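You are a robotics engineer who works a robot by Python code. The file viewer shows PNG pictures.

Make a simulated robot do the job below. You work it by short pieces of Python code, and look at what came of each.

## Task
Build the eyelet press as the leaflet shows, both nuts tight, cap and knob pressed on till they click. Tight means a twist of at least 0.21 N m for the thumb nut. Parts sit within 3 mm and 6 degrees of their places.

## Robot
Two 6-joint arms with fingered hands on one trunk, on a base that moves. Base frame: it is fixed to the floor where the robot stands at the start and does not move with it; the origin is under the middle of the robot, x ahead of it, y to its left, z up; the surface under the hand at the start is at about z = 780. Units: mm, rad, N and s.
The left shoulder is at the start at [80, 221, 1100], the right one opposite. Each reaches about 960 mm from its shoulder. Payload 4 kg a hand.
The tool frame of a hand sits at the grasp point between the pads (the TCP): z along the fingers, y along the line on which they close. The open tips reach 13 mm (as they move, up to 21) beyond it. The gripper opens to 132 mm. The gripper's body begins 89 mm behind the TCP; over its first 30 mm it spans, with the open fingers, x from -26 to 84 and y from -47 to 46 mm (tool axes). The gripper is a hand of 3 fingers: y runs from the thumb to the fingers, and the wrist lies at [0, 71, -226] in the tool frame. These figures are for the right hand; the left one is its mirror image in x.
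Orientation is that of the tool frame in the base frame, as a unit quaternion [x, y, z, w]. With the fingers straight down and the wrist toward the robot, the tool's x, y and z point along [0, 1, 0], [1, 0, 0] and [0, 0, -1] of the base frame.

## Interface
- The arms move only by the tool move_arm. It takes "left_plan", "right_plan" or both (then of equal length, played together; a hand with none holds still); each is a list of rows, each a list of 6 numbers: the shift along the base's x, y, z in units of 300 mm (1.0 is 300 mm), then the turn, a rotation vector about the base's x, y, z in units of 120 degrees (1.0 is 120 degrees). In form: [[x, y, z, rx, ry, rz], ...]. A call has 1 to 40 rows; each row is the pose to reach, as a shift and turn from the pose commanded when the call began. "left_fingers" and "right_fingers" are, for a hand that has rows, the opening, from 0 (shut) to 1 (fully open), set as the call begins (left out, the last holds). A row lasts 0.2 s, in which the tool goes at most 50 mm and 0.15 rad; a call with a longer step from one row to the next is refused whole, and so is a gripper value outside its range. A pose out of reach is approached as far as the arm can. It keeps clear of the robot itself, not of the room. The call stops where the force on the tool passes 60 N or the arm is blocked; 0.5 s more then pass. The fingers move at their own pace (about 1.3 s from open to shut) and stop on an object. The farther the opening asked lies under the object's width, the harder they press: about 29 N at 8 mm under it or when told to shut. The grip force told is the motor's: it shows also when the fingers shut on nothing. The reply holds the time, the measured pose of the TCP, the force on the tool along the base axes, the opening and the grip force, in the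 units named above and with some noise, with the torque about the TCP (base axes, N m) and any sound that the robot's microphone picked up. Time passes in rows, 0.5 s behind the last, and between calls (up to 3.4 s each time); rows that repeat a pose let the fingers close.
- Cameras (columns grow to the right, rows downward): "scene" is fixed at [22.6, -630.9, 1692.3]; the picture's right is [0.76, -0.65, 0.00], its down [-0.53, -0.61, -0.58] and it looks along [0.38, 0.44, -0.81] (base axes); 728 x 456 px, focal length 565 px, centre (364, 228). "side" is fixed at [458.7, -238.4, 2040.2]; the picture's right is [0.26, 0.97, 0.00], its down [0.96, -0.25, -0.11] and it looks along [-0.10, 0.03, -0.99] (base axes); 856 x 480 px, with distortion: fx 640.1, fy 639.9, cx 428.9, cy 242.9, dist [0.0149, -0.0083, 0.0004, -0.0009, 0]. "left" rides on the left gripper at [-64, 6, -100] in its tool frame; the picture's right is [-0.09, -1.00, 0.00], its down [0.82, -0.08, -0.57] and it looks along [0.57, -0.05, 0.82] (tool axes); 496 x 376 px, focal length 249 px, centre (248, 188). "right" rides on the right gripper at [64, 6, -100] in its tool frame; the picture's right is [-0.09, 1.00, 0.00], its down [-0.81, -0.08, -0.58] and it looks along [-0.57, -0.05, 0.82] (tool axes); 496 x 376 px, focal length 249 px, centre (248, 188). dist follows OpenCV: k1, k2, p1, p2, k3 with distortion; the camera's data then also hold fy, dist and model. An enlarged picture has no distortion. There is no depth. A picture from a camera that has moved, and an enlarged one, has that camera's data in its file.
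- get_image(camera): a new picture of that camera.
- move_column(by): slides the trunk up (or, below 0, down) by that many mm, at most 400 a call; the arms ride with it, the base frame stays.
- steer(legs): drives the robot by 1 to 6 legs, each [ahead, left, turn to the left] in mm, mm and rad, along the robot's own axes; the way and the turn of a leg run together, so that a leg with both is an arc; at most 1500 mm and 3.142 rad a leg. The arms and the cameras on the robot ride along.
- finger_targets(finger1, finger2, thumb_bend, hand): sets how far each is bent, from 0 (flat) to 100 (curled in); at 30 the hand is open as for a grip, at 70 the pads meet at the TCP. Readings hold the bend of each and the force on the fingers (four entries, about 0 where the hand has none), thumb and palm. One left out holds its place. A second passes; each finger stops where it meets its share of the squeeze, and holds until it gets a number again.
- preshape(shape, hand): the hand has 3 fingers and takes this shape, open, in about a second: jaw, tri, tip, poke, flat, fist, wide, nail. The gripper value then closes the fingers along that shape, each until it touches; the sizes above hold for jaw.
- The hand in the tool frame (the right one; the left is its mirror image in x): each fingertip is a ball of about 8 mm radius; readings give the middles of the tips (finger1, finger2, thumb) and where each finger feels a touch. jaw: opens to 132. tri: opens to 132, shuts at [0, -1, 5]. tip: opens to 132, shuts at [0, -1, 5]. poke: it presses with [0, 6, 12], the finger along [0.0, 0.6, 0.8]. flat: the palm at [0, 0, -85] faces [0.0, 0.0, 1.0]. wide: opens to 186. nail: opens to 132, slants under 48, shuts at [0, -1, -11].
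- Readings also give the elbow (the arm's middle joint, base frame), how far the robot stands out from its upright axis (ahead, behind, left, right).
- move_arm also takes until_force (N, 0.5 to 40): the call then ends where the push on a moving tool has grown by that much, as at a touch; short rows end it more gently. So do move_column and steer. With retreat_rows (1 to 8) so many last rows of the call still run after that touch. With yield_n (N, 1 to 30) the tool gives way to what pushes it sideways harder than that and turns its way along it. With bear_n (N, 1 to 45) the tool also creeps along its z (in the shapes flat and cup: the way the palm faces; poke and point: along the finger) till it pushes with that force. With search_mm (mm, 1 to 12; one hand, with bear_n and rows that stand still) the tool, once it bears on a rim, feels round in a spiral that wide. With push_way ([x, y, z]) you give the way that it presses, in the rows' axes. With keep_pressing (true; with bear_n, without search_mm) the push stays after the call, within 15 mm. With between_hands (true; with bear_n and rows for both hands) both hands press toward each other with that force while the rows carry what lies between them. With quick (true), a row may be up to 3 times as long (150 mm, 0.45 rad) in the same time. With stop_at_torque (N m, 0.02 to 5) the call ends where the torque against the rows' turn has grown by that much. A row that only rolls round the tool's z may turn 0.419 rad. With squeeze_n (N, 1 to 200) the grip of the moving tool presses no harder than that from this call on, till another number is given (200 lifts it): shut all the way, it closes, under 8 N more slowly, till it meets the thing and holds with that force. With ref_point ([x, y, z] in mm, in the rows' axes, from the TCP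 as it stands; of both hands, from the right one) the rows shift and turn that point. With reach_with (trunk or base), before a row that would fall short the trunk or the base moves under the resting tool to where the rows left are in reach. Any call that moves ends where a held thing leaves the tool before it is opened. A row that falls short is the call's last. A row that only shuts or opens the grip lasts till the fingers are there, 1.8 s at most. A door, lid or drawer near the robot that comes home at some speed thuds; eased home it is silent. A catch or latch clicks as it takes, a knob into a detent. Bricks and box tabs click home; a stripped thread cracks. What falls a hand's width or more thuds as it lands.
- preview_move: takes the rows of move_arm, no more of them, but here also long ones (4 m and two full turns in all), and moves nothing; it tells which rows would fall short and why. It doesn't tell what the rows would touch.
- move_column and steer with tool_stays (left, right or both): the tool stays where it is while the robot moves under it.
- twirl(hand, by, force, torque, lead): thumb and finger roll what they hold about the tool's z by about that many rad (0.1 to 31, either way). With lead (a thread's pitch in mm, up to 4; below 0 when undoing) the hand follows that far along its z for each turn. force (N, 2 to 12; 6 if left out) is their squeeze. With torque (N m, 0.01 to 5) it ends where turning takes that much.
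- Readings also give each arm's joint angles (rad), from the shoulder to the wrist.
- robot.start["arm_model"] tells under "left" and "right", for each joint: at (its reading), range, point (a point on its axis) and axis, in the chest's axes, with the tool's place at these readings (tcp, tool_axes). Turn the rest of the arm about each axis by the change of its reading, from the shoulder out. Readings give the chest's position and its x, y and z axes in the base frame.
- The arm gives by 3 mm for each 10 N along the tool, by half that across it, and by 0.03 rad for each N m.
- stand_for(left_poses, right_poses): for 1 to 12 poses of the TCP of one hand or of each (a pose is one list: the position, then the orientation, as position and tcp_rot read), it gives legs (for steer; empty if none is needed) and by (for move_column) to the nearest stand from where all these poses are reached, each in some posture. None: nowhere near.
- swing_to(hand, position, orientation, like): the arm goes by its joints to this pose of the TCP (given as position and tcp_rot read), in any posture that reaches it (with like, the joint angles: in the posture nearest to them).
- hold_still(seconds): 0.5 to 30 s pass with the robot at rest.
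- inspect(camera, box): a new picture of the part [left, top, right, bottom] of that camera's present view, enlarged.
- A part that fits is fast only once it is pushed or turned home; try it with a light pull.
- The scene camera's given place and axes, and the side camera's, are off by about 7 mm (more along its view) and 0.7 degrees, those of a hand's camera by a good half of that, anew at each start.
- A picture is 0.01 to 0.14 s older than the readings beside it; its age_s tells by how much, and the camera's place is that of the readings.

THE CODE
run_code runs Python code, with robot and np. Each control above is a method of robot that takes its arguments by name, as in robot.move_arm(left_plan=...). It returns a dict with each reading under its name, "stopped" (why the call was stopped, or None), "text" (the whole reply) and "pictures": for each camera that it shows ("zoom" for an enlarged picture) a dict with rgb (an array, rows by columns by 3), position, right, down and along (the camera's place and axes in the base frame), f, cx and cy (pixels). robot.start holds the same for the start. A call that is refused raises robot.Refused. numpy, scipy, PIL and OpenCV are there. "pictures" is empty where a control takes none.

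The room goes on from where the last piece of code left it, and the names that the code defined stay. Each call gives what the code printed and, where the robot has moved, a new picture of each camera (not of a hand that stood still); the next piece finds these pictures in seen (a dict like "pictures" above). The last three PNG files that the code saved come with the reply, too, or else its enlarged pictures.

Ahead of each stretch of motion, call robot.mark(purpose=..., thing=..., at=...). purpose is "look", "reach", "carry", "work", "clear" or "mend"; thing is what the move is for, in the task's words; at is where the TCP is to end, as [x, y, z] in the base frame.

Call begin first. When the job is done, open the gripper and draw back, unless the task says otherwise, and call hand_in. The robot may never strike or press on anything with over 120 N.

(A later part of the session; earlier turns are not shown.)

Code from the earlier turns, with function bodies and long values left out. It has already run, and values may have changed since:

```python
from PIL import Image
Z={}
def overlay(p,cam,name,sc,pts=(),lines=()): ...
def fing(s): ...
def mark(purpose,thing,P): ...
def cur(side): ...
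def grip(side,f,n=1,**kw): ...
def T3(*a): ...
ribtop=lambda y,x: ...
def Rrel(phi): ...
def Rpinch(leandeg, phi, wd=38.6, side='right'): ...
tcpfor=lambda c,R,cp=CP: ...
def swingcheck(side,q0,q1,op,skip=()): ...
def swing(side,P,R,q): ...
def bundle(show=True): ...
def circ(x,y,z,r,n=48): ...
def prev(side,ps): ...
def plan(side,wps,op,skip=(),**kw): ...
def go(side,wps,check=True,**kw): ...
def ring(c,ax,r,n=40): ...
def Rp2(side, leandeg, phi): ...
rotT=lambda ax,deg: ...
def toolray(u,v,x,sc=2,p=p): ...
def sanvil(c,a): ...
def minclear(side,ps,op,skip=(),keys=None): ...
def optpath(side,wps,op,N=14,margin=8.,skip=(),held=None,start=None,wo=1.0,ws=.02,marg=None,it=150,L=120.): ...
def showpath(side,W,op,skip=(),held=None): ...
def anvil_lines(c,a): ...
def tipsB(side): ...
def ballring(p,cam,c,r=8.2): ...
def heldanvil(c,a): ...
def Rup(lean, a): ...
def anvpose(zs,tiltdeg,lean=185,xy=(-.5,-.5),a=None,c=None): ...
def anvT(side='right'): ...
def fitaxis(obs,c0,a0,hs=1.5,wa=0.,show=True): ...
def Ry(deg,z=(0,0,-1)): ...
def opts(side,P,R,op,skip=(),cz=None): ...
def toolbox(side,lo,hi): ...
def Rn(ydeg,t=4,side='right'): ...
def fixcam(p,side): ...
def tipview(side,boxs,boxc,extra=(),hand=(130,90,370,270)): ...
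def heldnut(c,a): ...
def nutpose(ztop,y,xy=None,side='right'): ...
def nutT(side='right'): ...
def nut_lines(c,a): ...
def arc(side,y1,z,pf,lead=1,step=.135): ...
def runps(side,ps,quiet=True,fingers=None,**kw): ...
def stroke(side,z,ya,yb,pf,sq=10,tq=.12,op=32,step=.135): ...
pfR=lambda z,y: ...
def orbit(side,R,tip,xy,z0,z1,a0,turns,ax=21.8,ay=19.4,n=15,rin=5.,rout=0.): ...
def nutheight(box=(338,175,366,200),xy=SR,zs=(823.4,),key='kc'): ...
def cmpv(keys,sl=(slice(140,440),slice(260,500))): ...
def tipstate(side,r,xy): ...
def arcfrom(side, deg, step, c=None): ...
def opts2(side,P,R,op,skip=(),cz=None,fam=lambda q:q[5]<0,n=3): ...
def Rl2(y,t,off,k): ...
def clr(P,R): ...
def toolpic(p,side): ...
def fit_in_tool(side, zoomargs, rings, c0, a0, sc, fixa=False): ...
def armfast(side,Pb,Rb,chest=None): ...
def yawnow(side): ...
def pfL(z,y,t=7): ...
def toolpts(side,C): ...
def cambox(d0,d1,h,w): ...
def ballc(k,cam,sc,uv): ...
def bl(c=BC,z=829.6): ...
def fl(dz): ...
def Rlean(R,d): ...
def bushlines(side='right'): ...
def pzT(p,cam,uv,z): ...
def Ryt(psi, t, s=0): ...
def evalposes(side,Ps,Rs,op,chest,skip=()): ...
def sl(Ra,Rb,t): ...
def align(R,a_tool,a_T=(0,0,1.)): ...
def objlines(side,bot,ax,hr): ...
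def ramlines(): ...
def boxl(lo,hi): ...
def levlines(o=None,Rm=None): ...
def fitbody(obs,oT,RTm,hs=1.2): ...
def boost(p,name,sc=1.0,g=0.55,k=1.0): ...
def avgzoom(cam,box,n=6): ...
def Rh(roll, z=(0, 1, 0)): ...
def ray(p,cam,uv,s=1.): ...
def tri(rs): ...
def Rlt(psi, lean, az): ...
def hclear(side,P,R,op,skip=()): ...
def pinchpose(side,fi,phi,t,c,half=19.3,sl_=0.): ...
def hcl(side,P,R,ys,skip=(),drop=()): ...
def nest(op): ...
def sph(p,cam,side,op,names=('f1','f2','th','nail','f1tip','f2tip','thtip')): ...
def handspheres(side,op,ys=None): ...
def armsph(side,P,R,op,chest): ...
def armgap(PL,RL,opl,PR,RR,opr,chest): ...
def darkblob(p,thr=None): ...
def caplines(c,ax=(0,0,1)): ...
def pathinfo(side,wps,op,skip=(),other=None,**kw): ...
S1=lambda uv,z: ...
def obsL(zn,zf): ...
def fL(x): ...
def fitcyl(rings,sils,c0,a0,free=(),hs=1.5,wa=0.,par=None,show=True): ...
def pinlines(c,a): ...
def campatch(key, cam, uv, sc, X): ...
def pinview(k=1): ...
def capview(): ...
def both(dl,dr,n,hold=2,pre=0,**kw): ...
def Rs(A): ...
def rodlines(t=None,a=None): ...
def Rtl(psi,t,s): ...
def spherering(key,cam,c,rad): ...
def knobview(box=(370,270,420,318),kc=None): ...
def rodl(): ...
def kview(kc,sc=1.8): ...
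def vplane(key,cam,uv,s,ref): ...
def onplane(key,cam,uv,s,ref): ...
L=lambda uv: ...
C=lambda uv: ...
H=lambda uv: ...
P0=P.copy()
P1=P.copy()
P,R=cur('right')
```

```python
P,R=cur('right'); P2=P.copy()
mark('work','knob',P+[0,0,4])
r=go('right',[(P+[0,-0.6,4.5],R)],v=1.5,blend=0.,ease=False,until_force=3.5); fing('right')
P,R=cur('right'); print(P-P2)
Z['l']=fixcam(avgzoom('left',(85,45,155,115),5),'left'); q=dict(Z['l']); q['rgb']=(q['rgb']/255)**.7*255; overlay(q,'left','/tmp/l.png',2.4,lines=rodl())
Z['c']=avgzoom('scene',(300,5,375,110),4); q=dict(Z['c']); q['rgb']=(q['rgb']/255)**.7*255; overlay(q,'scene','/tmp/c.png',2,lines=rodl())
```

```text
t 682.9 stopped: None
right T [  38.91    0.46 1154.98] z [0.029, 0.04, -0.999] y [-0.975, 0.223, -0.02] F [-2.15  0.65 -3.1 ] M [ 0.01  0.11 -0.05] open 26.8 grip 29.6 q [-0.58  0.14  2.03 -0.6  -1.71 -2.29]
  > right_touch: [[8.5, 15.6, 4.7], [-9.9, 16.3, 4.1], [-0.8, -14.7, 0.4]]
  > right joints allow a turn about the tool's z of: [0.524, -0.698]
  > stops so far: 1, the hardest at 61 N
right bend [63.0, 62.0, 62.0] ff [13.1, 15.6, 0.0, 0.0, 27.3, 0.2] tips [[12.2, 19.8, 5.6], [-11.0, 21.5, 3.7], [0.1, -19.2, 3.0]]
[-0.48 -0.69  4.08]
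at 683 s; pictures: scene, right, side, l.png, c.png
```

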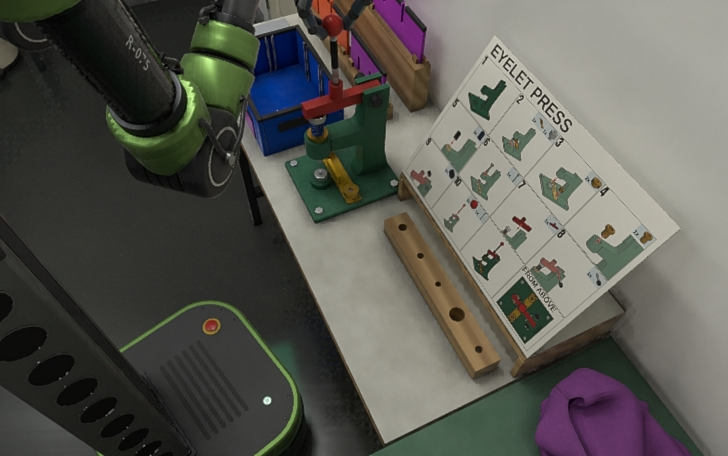

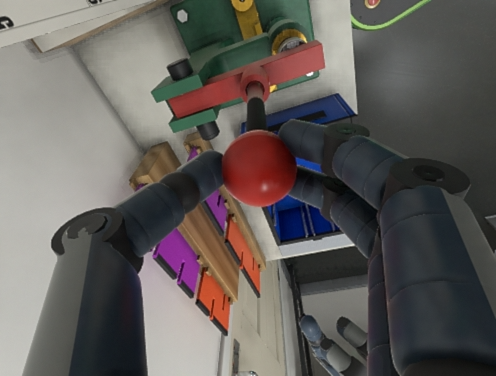

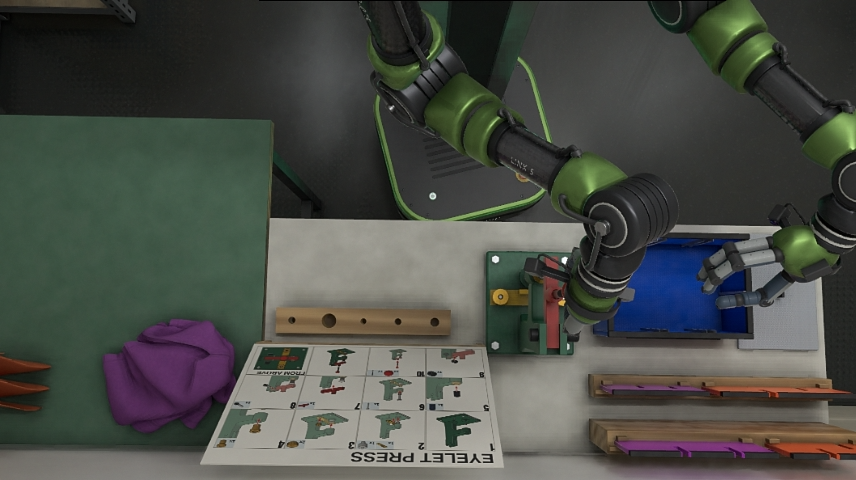

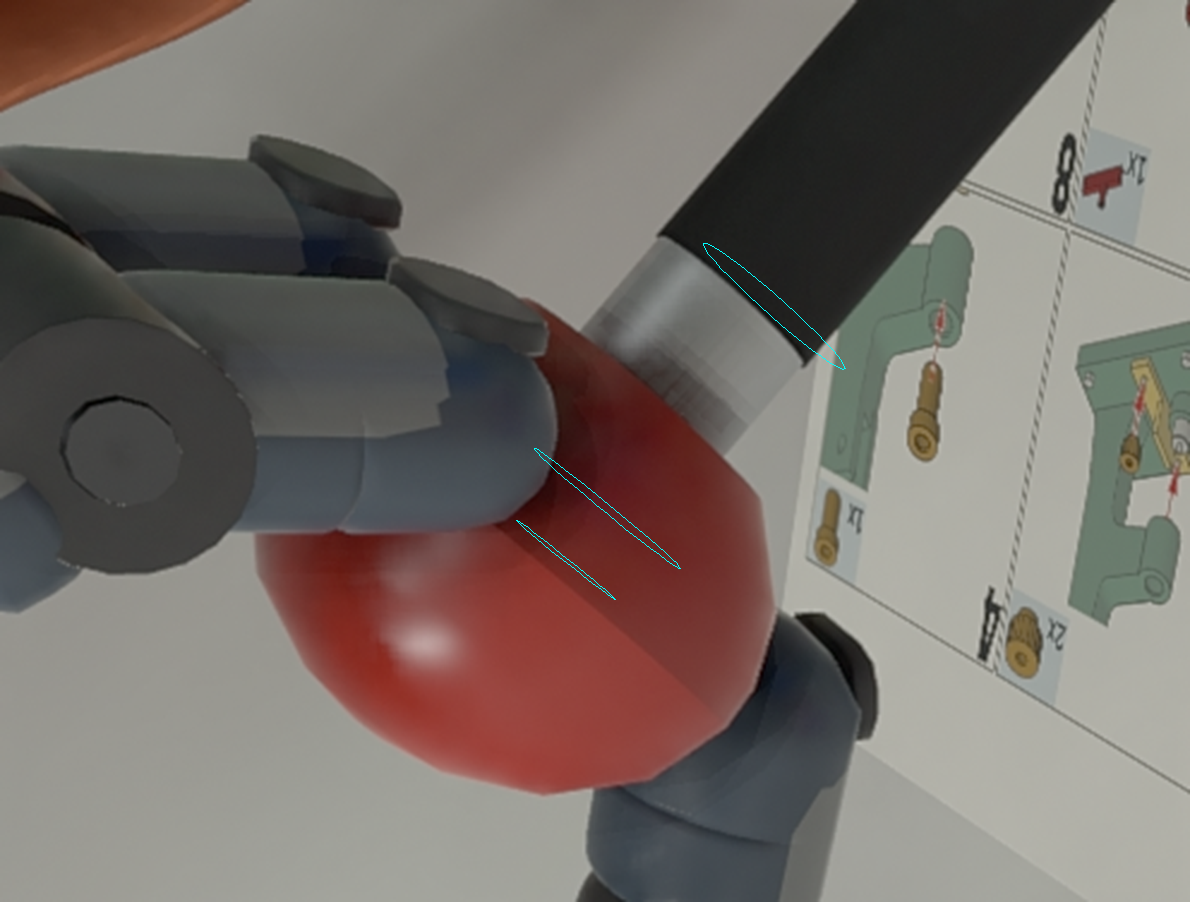

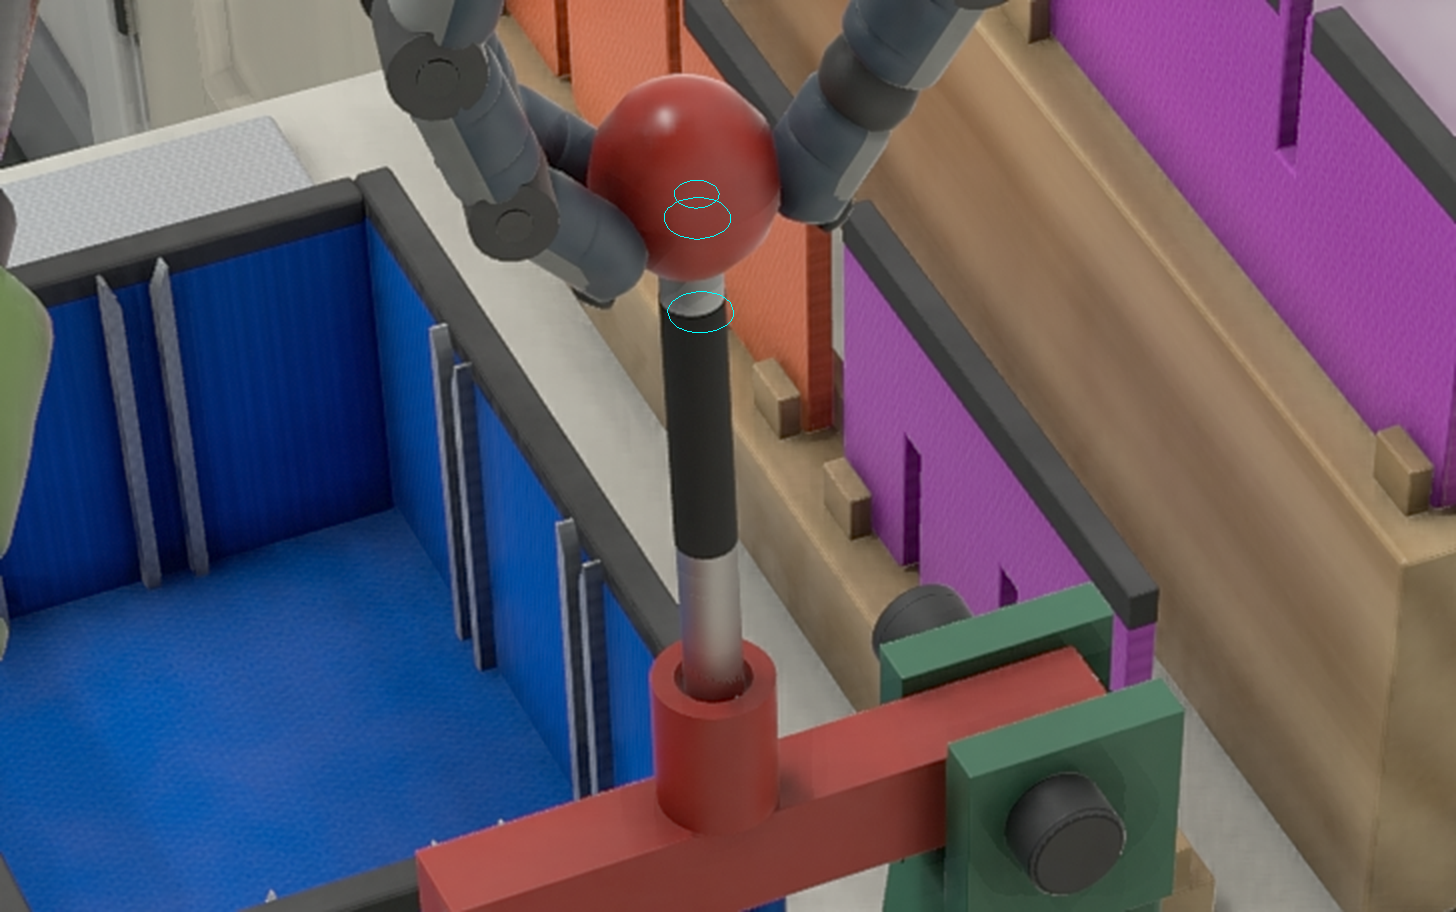

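```python
print('gap', L((581,331)),L((726,453)),L((660,235)),L((806,366)))
P,R=cur('right')
mark('work','rod',P+[0,0,-4])
r=go('right',[(P+[0.4,0,-7],R)],v=1.75,blend=0.,ease=False,until_force=7.0); fing('right')
P,R=cur('right'); print(P-P2)
Z['l']=fixcam(avgzoom('left',(85,45,155,115),5),'left'); q=dict(Z['l']); q['rgb']=(q['rgb']/255)**.7*255; overlay(q,'left','/tmp/l.png',2.4,lines=rodl())
```

```text
gap [  -8.39 1137.49] [   3.51 1137.42] [  -8.4  1128.17] [   3.93 1128.32]
t 684.2 stopped: None
right T [  38.52    1.08 1151.56] z [0.033, 0.04, -0.999] y [-0.975, 0.223, -0.023] F [-1.7   0.15  4.9 ] M [-0.04  0.08 -0.01] open 27.0 grip 29.1 q [-0.58  0.14  2.02 -0.6  -1.7  -2.28]
  > right_touch: [[8.2, 14.8, 3.1], [-9.9, 16.3, 2.8], [-1.1, -14.8, 2.1]]
  > right joints allow a turn about the tool's z of: [0.524, -0.698]
  > stops so far: 1, the hardest at 61 N
right bend [63.0, 63.0, 62.0] ff [11.9, 16.9, 0.0, 0.0, 27.2, 0.1] tips [[12.2, 19.8, 5.6], [-11.0, 21.5, 3.7], [0.0, -20.1, 3.3]]
[-1.78 -0.26 -0.14]
at 684 s; pictures: scene, right, side, l.png
```

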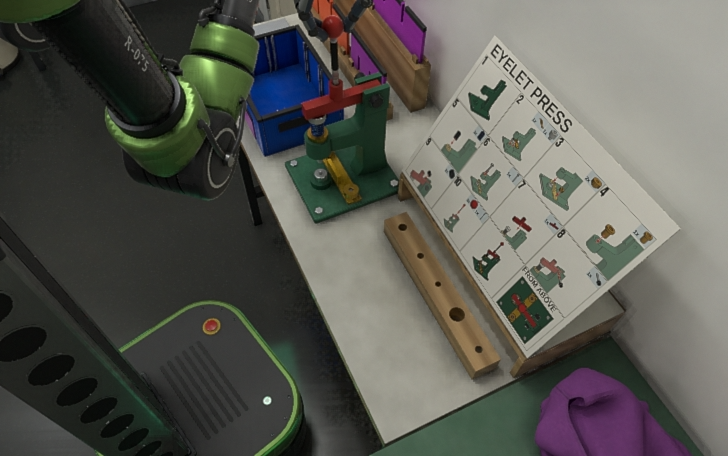

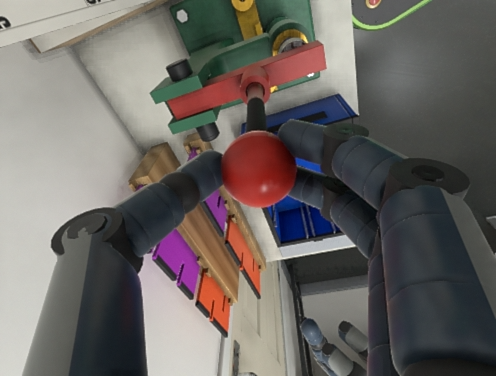

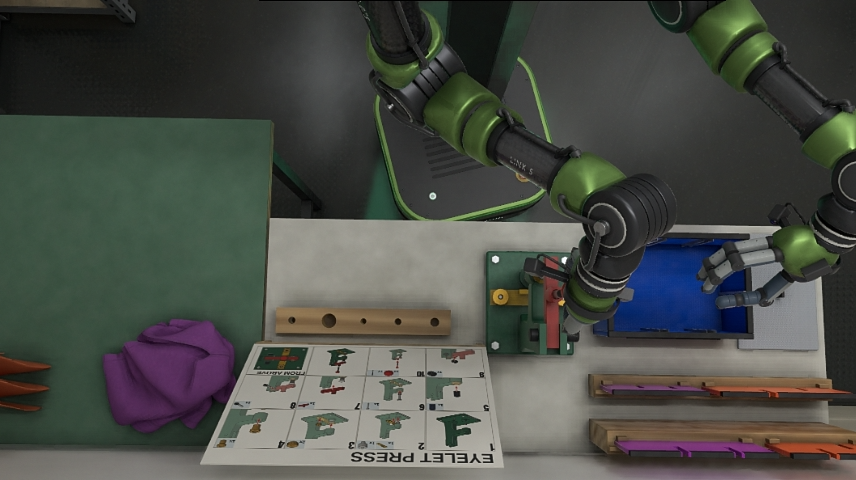

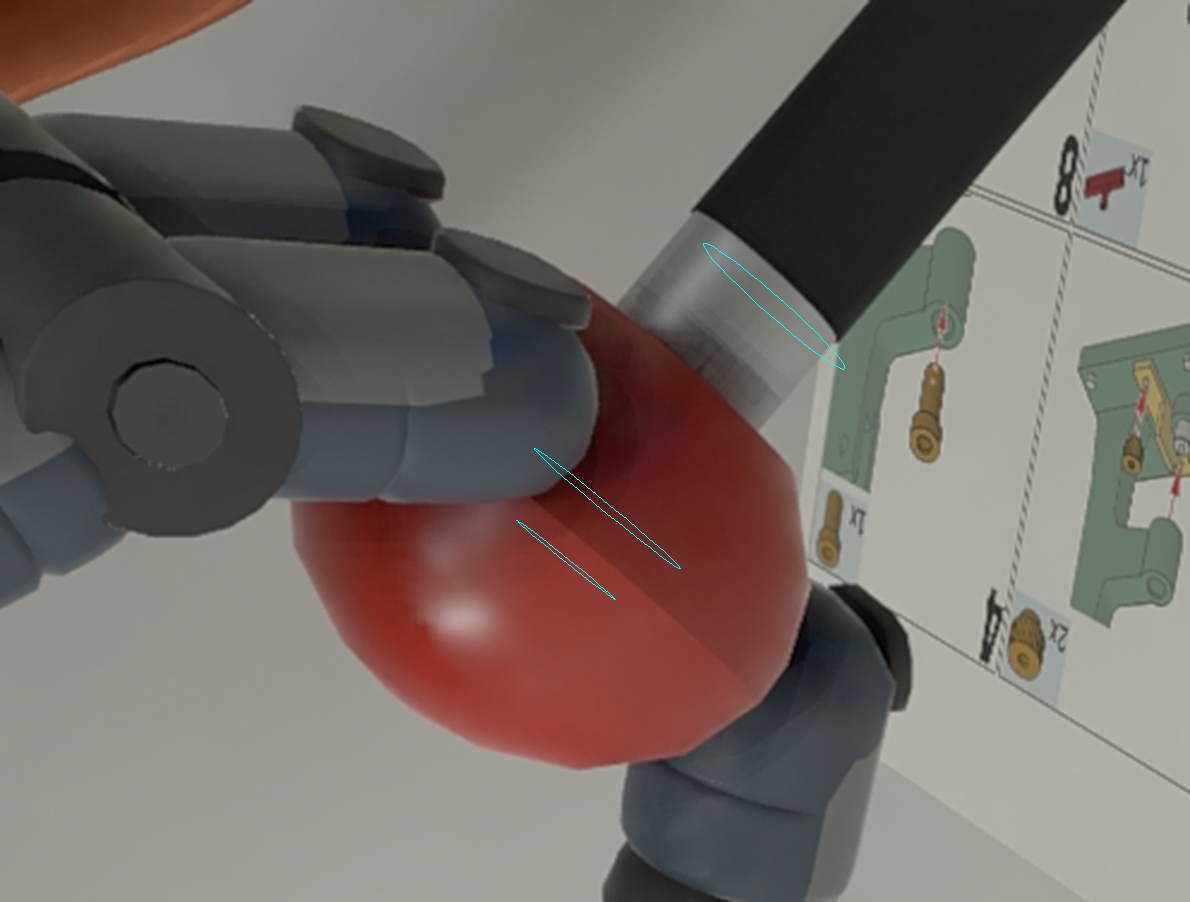

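```python
print('gap', L((617,305)),L((761,430)),L((692,211)),L((838,342)))
P,R=cur('right')
wps=[(P+[0,0,46],R),(P+[-5,-50,52],Ry(162)),((0,-190,1180),Ry(145))]
ps=pathinfo('right',wps,0.45,skip=('table',),blend=14.,v=40.)
print(prev('right',ps))
```

```text
gap [  -7.69 1134.25] [   4.33 1134.32] [  -7.81 1125.22] [   4.57 1125.28]
0 [  39.    1. 1168.] q2 0.17 q6 1.74 spare 279 hand 3 arm 188 
1 [  38.   -8. 1198.] q2 0.21 q6 1.83 spare 295 hand 31 arm 203 
2 [  34.  -44. 1203.] q2 0.18 q6 1.89 spare 313 hand 41 arm 211 
3 [  26.  -80. 1198.] q2 0.12 q6 1.91 spare 334 hand 65 arm 222 
4 [  18. -116. 1192.] q2 0.05 q6 1.91 spare 354 hand 96 arm 234 
5 [   9. -152. 1186.] q2 -0.02 q6 1.91 spare 372 hand 128 arm 247 
6 [   3. -177. 1182.] q2 -0.07 q6 1.90 spare 384 hand 151 arm 257 
7 [   0. -190. 1180.] q2 -0.09 q6 1.89 spare 389 hand 163 arm 262 
every row is in reach
at 684 s; pictures: scene, side
```

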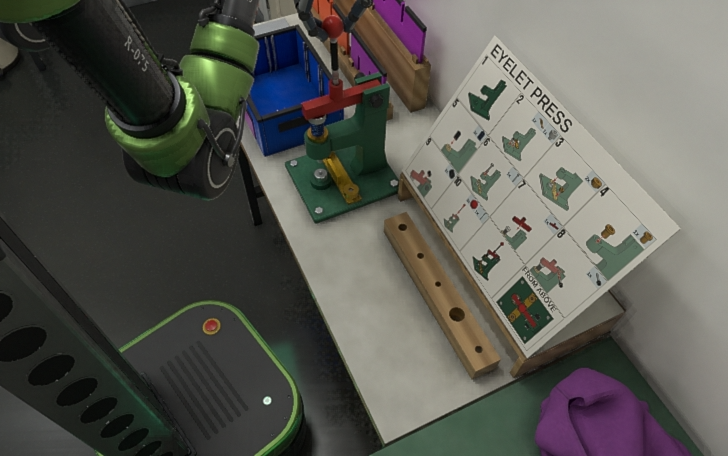

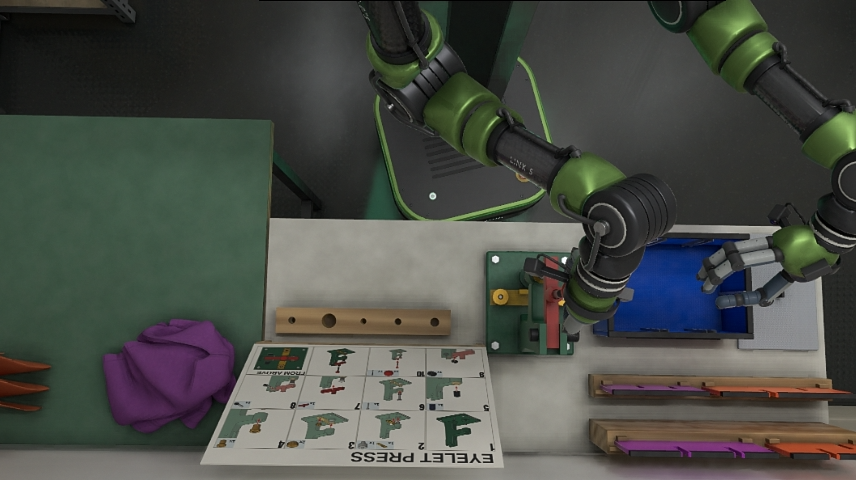

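```python
p=avgzoom('scene',(275,70,415,225),4); q=(p['rgb']/255)**.75*255; Image.fromarray(q.astype(np.uint8)).resize((1456,912),Image.LANCZOS).save('/tmp/a.png')
p=avgzoom('side',(250,340,370,378),4); q=(p['rgb']/255)**.85*255; Image.fromarray(q.astype(np.uint8)).rotate(180).resize((1712,960),Image.LANCZOS).save('/tmp/b.png')
p=avgzoom('scene',(462,238,560,345),4); q=(p['rgb']/255)**.75*255; Image.fromarray(q.astype(np.uint8)).resize((1456,912),Image.LANCZOS).save('/tmp/c.png')
```

```text
at 684 s; pictures: a.png, b.png, c.png
```

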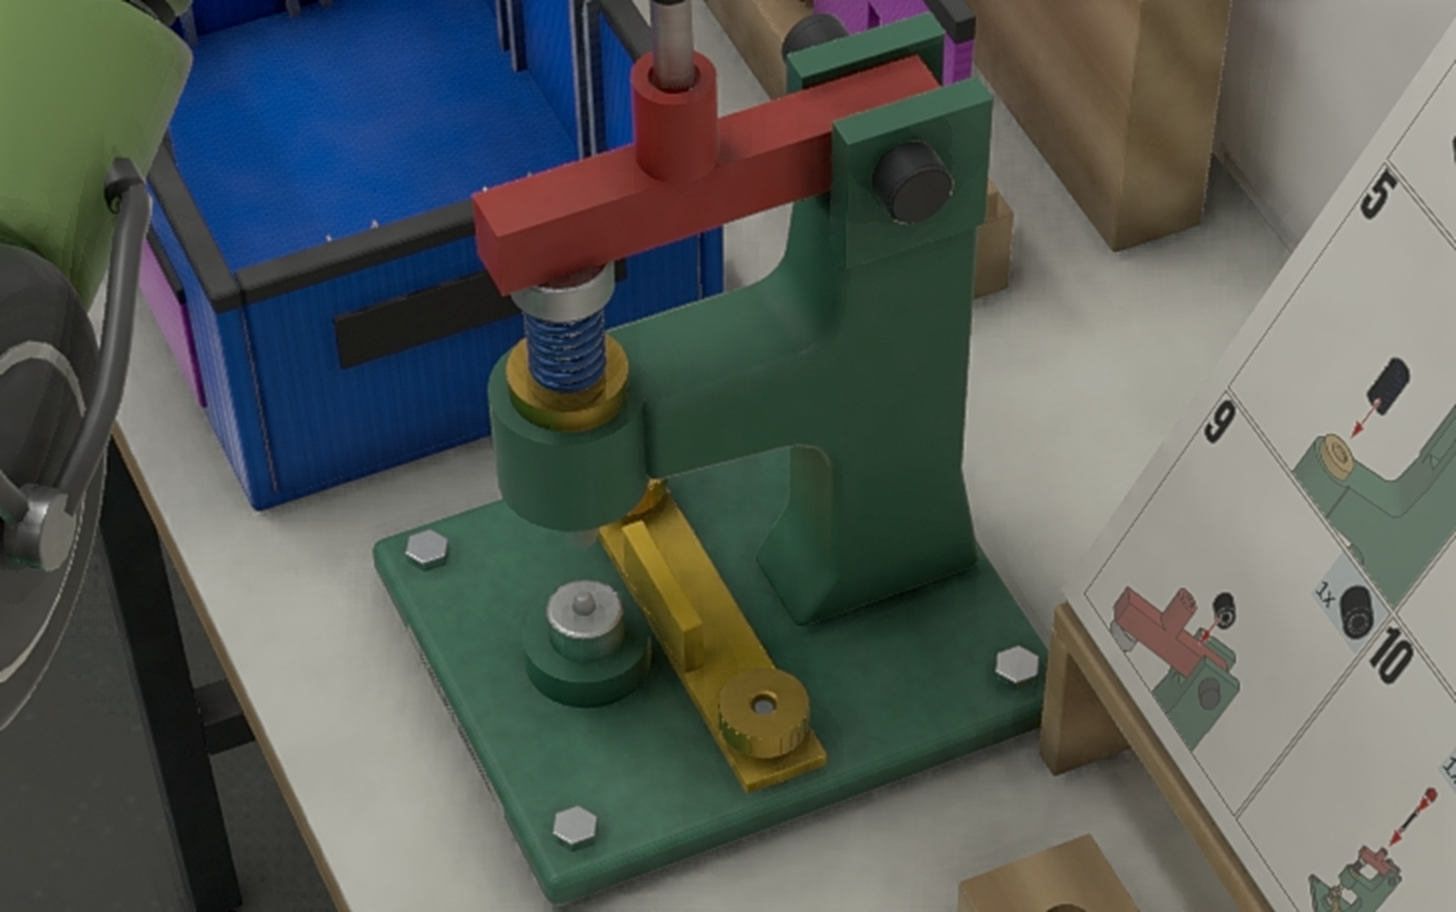

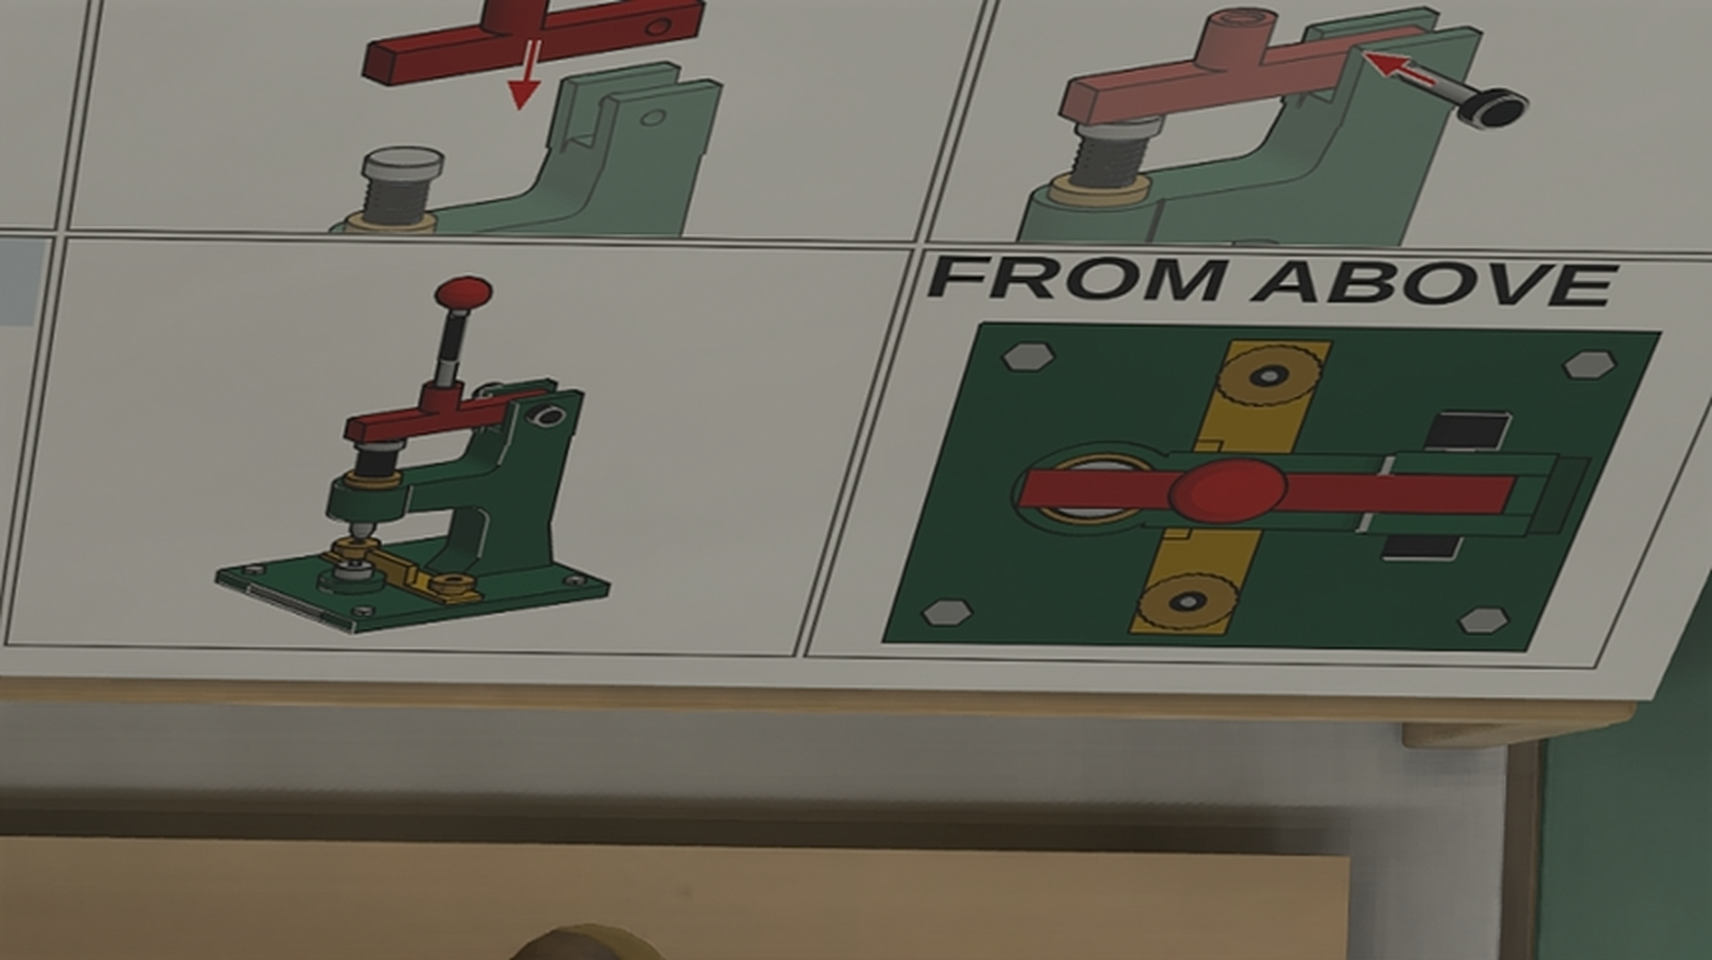

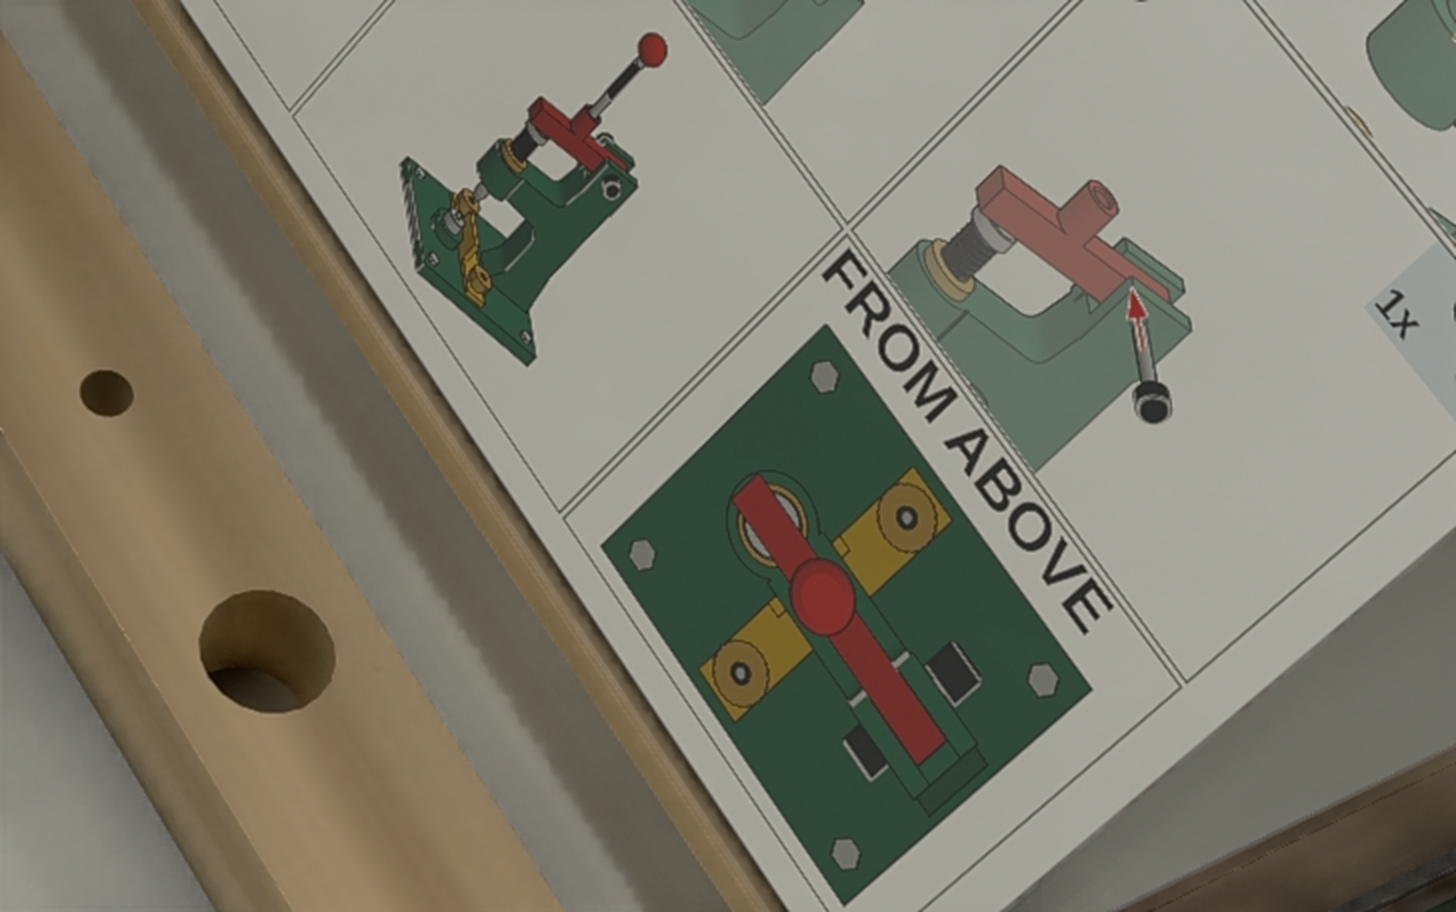

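```python
P,R=cur('right')
mark('clear','knob',(0,-190,1180))
grip('right',0.38,n=2)
wps=[(P+[0,0,48],R),(P+[-5,-50,54],Ry(162)),((0,-190,1180),Ry(145))]
r=go('right',wps,fingers=0.6,blend=14.,v=40.); fing('right')
```

```text
t 686.2 stopped: None
right T [  39.89    0.44 1151.48] z [0.034, 0.039, -0.999] y [-0.975, 0.223, -0.025] F [-0.47  0.18 -0.2 ] M [-0.01  0.02  0.01] open 70.5 grip 0.0 q [-0.58  0.14  2.02 -0.61 -1.7  -2.28]
  > right_mean force: [-0.24, 0.14, 0.49]
  > right joints allow a turn about the tool's z of: [0.524, -0.698]
  > stops so far: 1, the hardest at 61 N
right bend [49.0, 49.0, 49.0] ff [0.0, 0.1, 0.0, 0.0, 0.0, 0.0] tips [[11.6, 43.3, 5.5], [-11.6, 43.5, 6.0], [0.1, -44.1, 3.9]]
t 688.3 stopped: None
right T [   1.66 -192.12 1176.4 ] z [-0.006, 0.004, -1.0] y [-0.823, 0.569, 0.007] F [-0.73 -1.13  0.5 ] M [ 0.01 -0.02  0.04] open 112.6 grip 0.0 q [-0.24 -0.11  2.4  -0.64 -1.87 -2.36]
  > right joints allow a turn about the tool's z of: [0.175, -0.698]
  > stops so far: 1, the hardest at 61 N
right bend [36.0, 37.0, 36.0] ff [0.1, 0.1, 0.0, 0.0, 0.0, 0.0] tips [[11.9, 63.0, 5.3], [-12.4, 62.7, 6.0], [0.2, -64.8, 4.6]]
at 688 s; pictures: scene, right, side
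```

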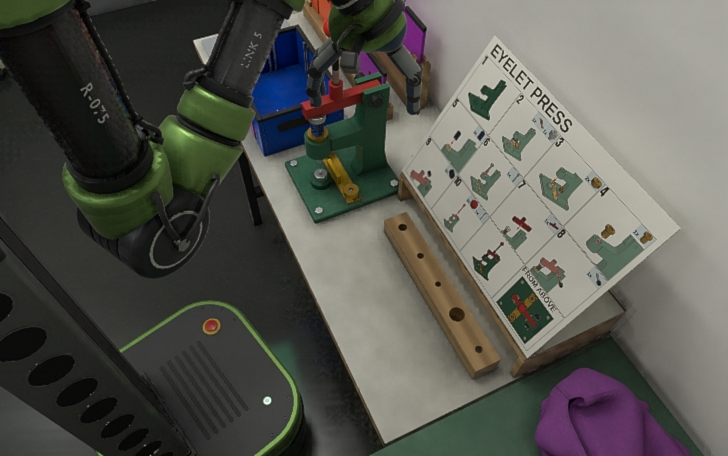

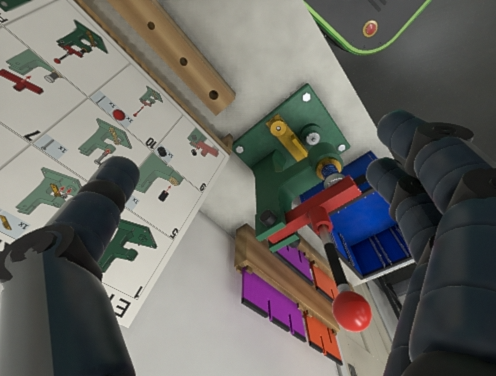

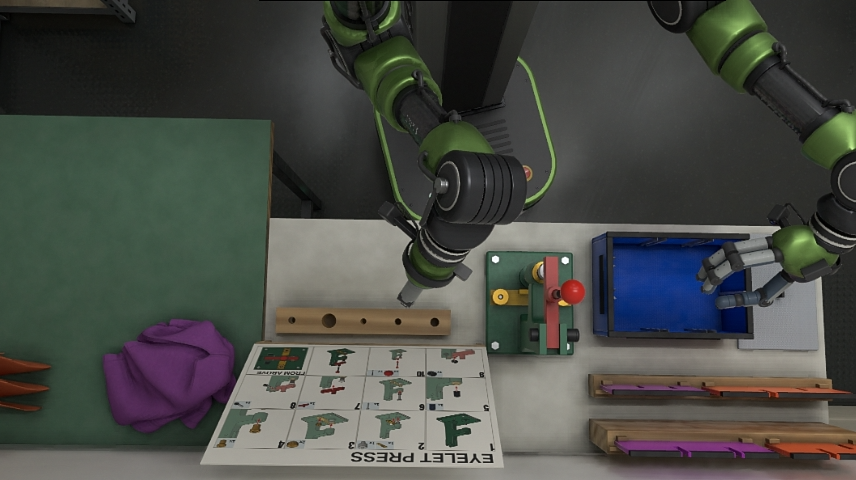

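```python
kc=np.array([39.6,0.4,1150.5])
Z['s']=avgzoom('side',(478,243,598,363),4); q=dict(Z['s']); q['rgb']=(q['rgb']/255)**.8*255; overlay(q,'side','/tmp/s.png',2,lines=[spherering('s','side',kc,17.2)])
Z['h']=fixcam(avgzoom('right',(215,70,405,345),3),'right'); q=dict(Z['h']); q['rgb']=(q['rgb']/255)**.75*255; overlay(q,'right','/tmp/h.png',2.6,lines=[spherering('h','right',kc,17.2)])
Z['l']=fixcam(avgzoom('left',(85,0,305,125),4),'left'); q=dict(Z['l']); q['rgb']=(q['rgb']/255)**.7*255; overlay(q,'left','/tmp/l.png',2.6,lines=rodl())
```

```text
at 688 s; pictures: s.png, h.png, l.png
```

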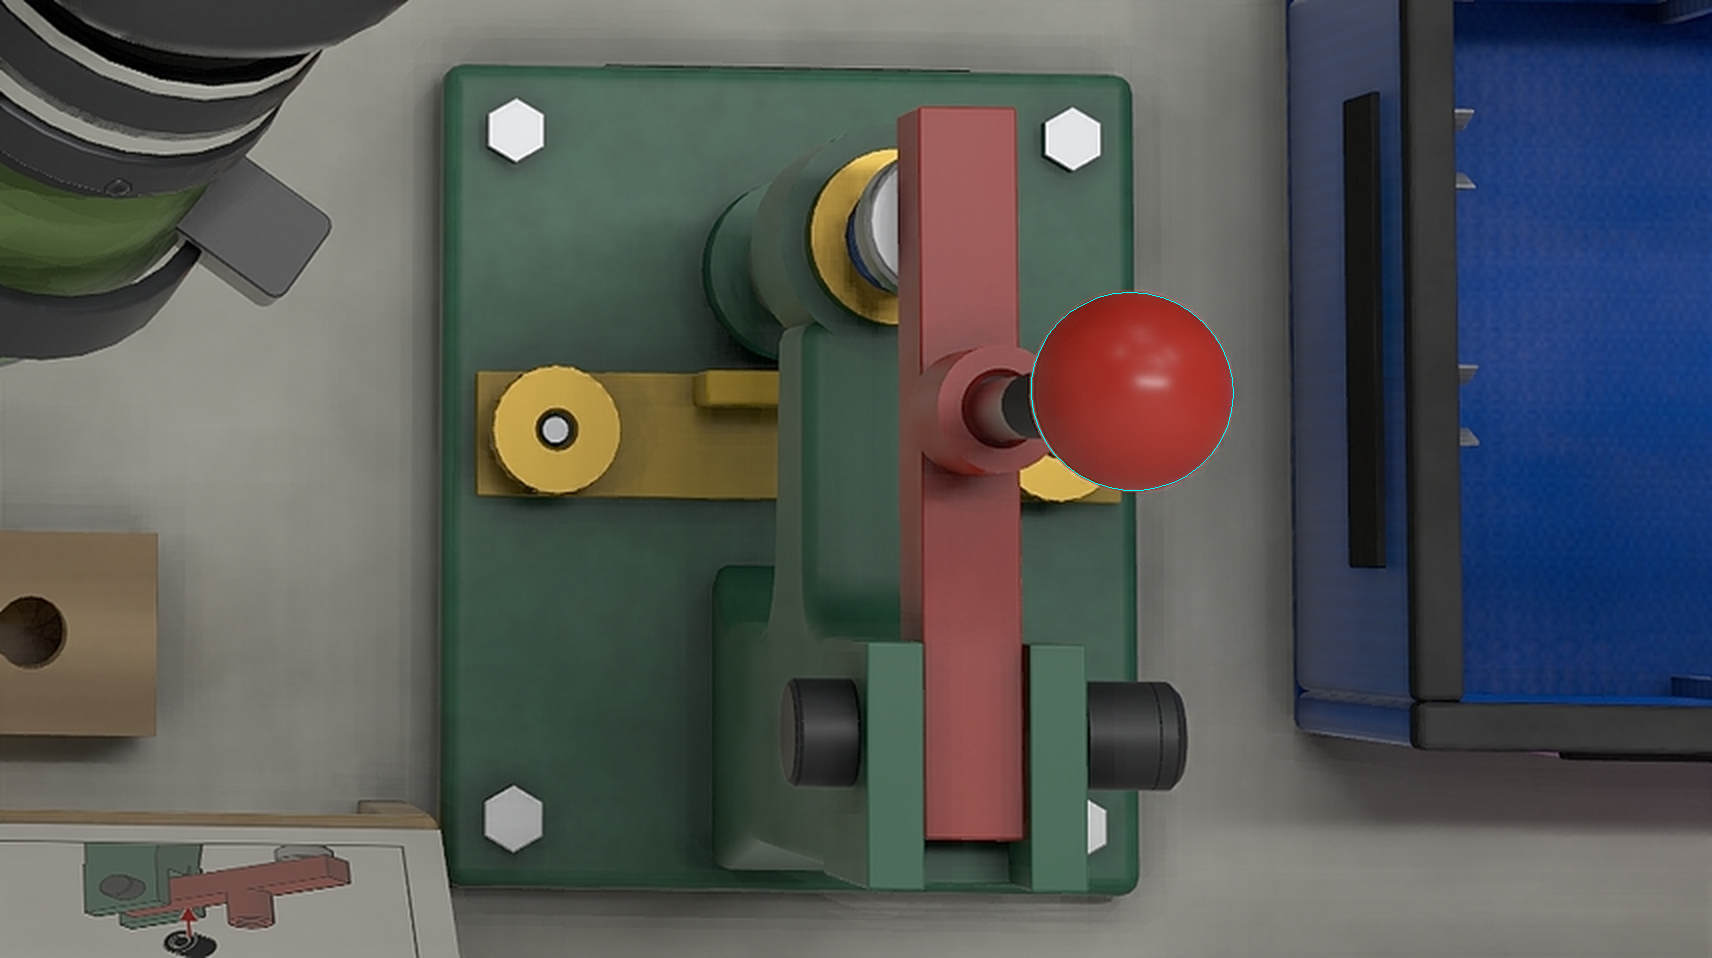

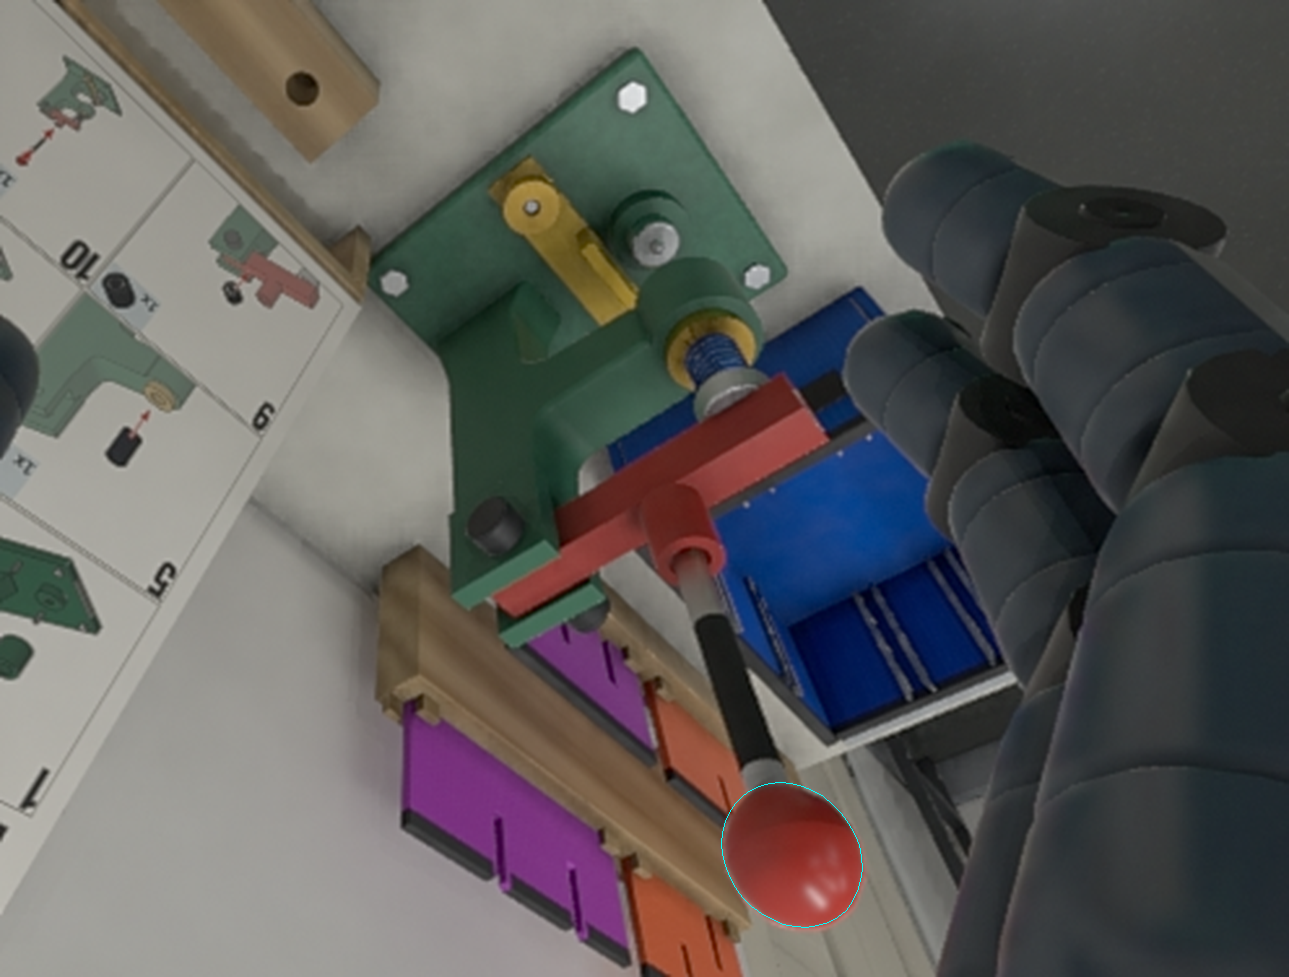

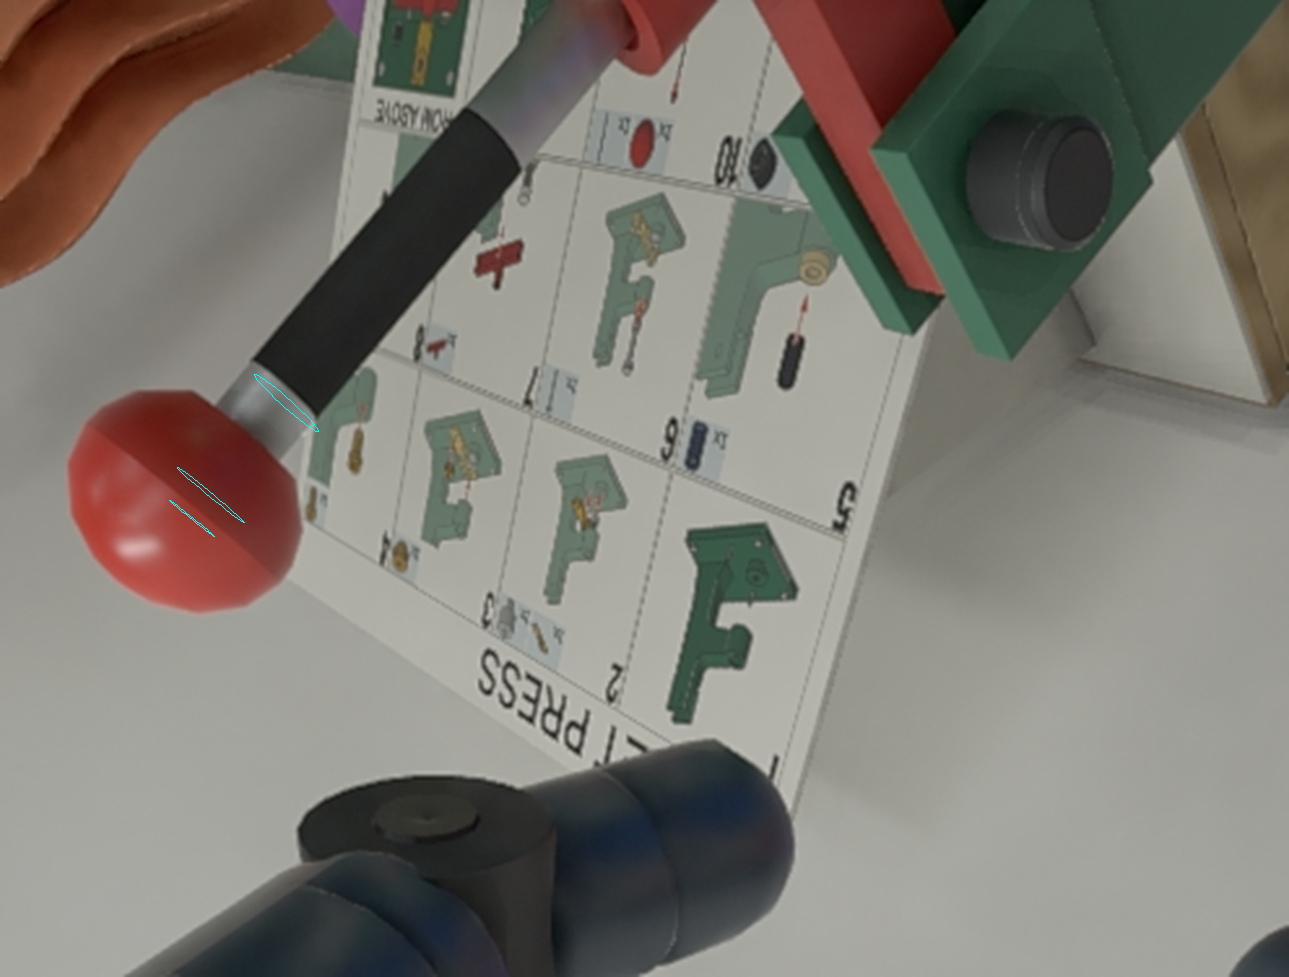

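Request:
hand_in()

```text
Handed in.
```

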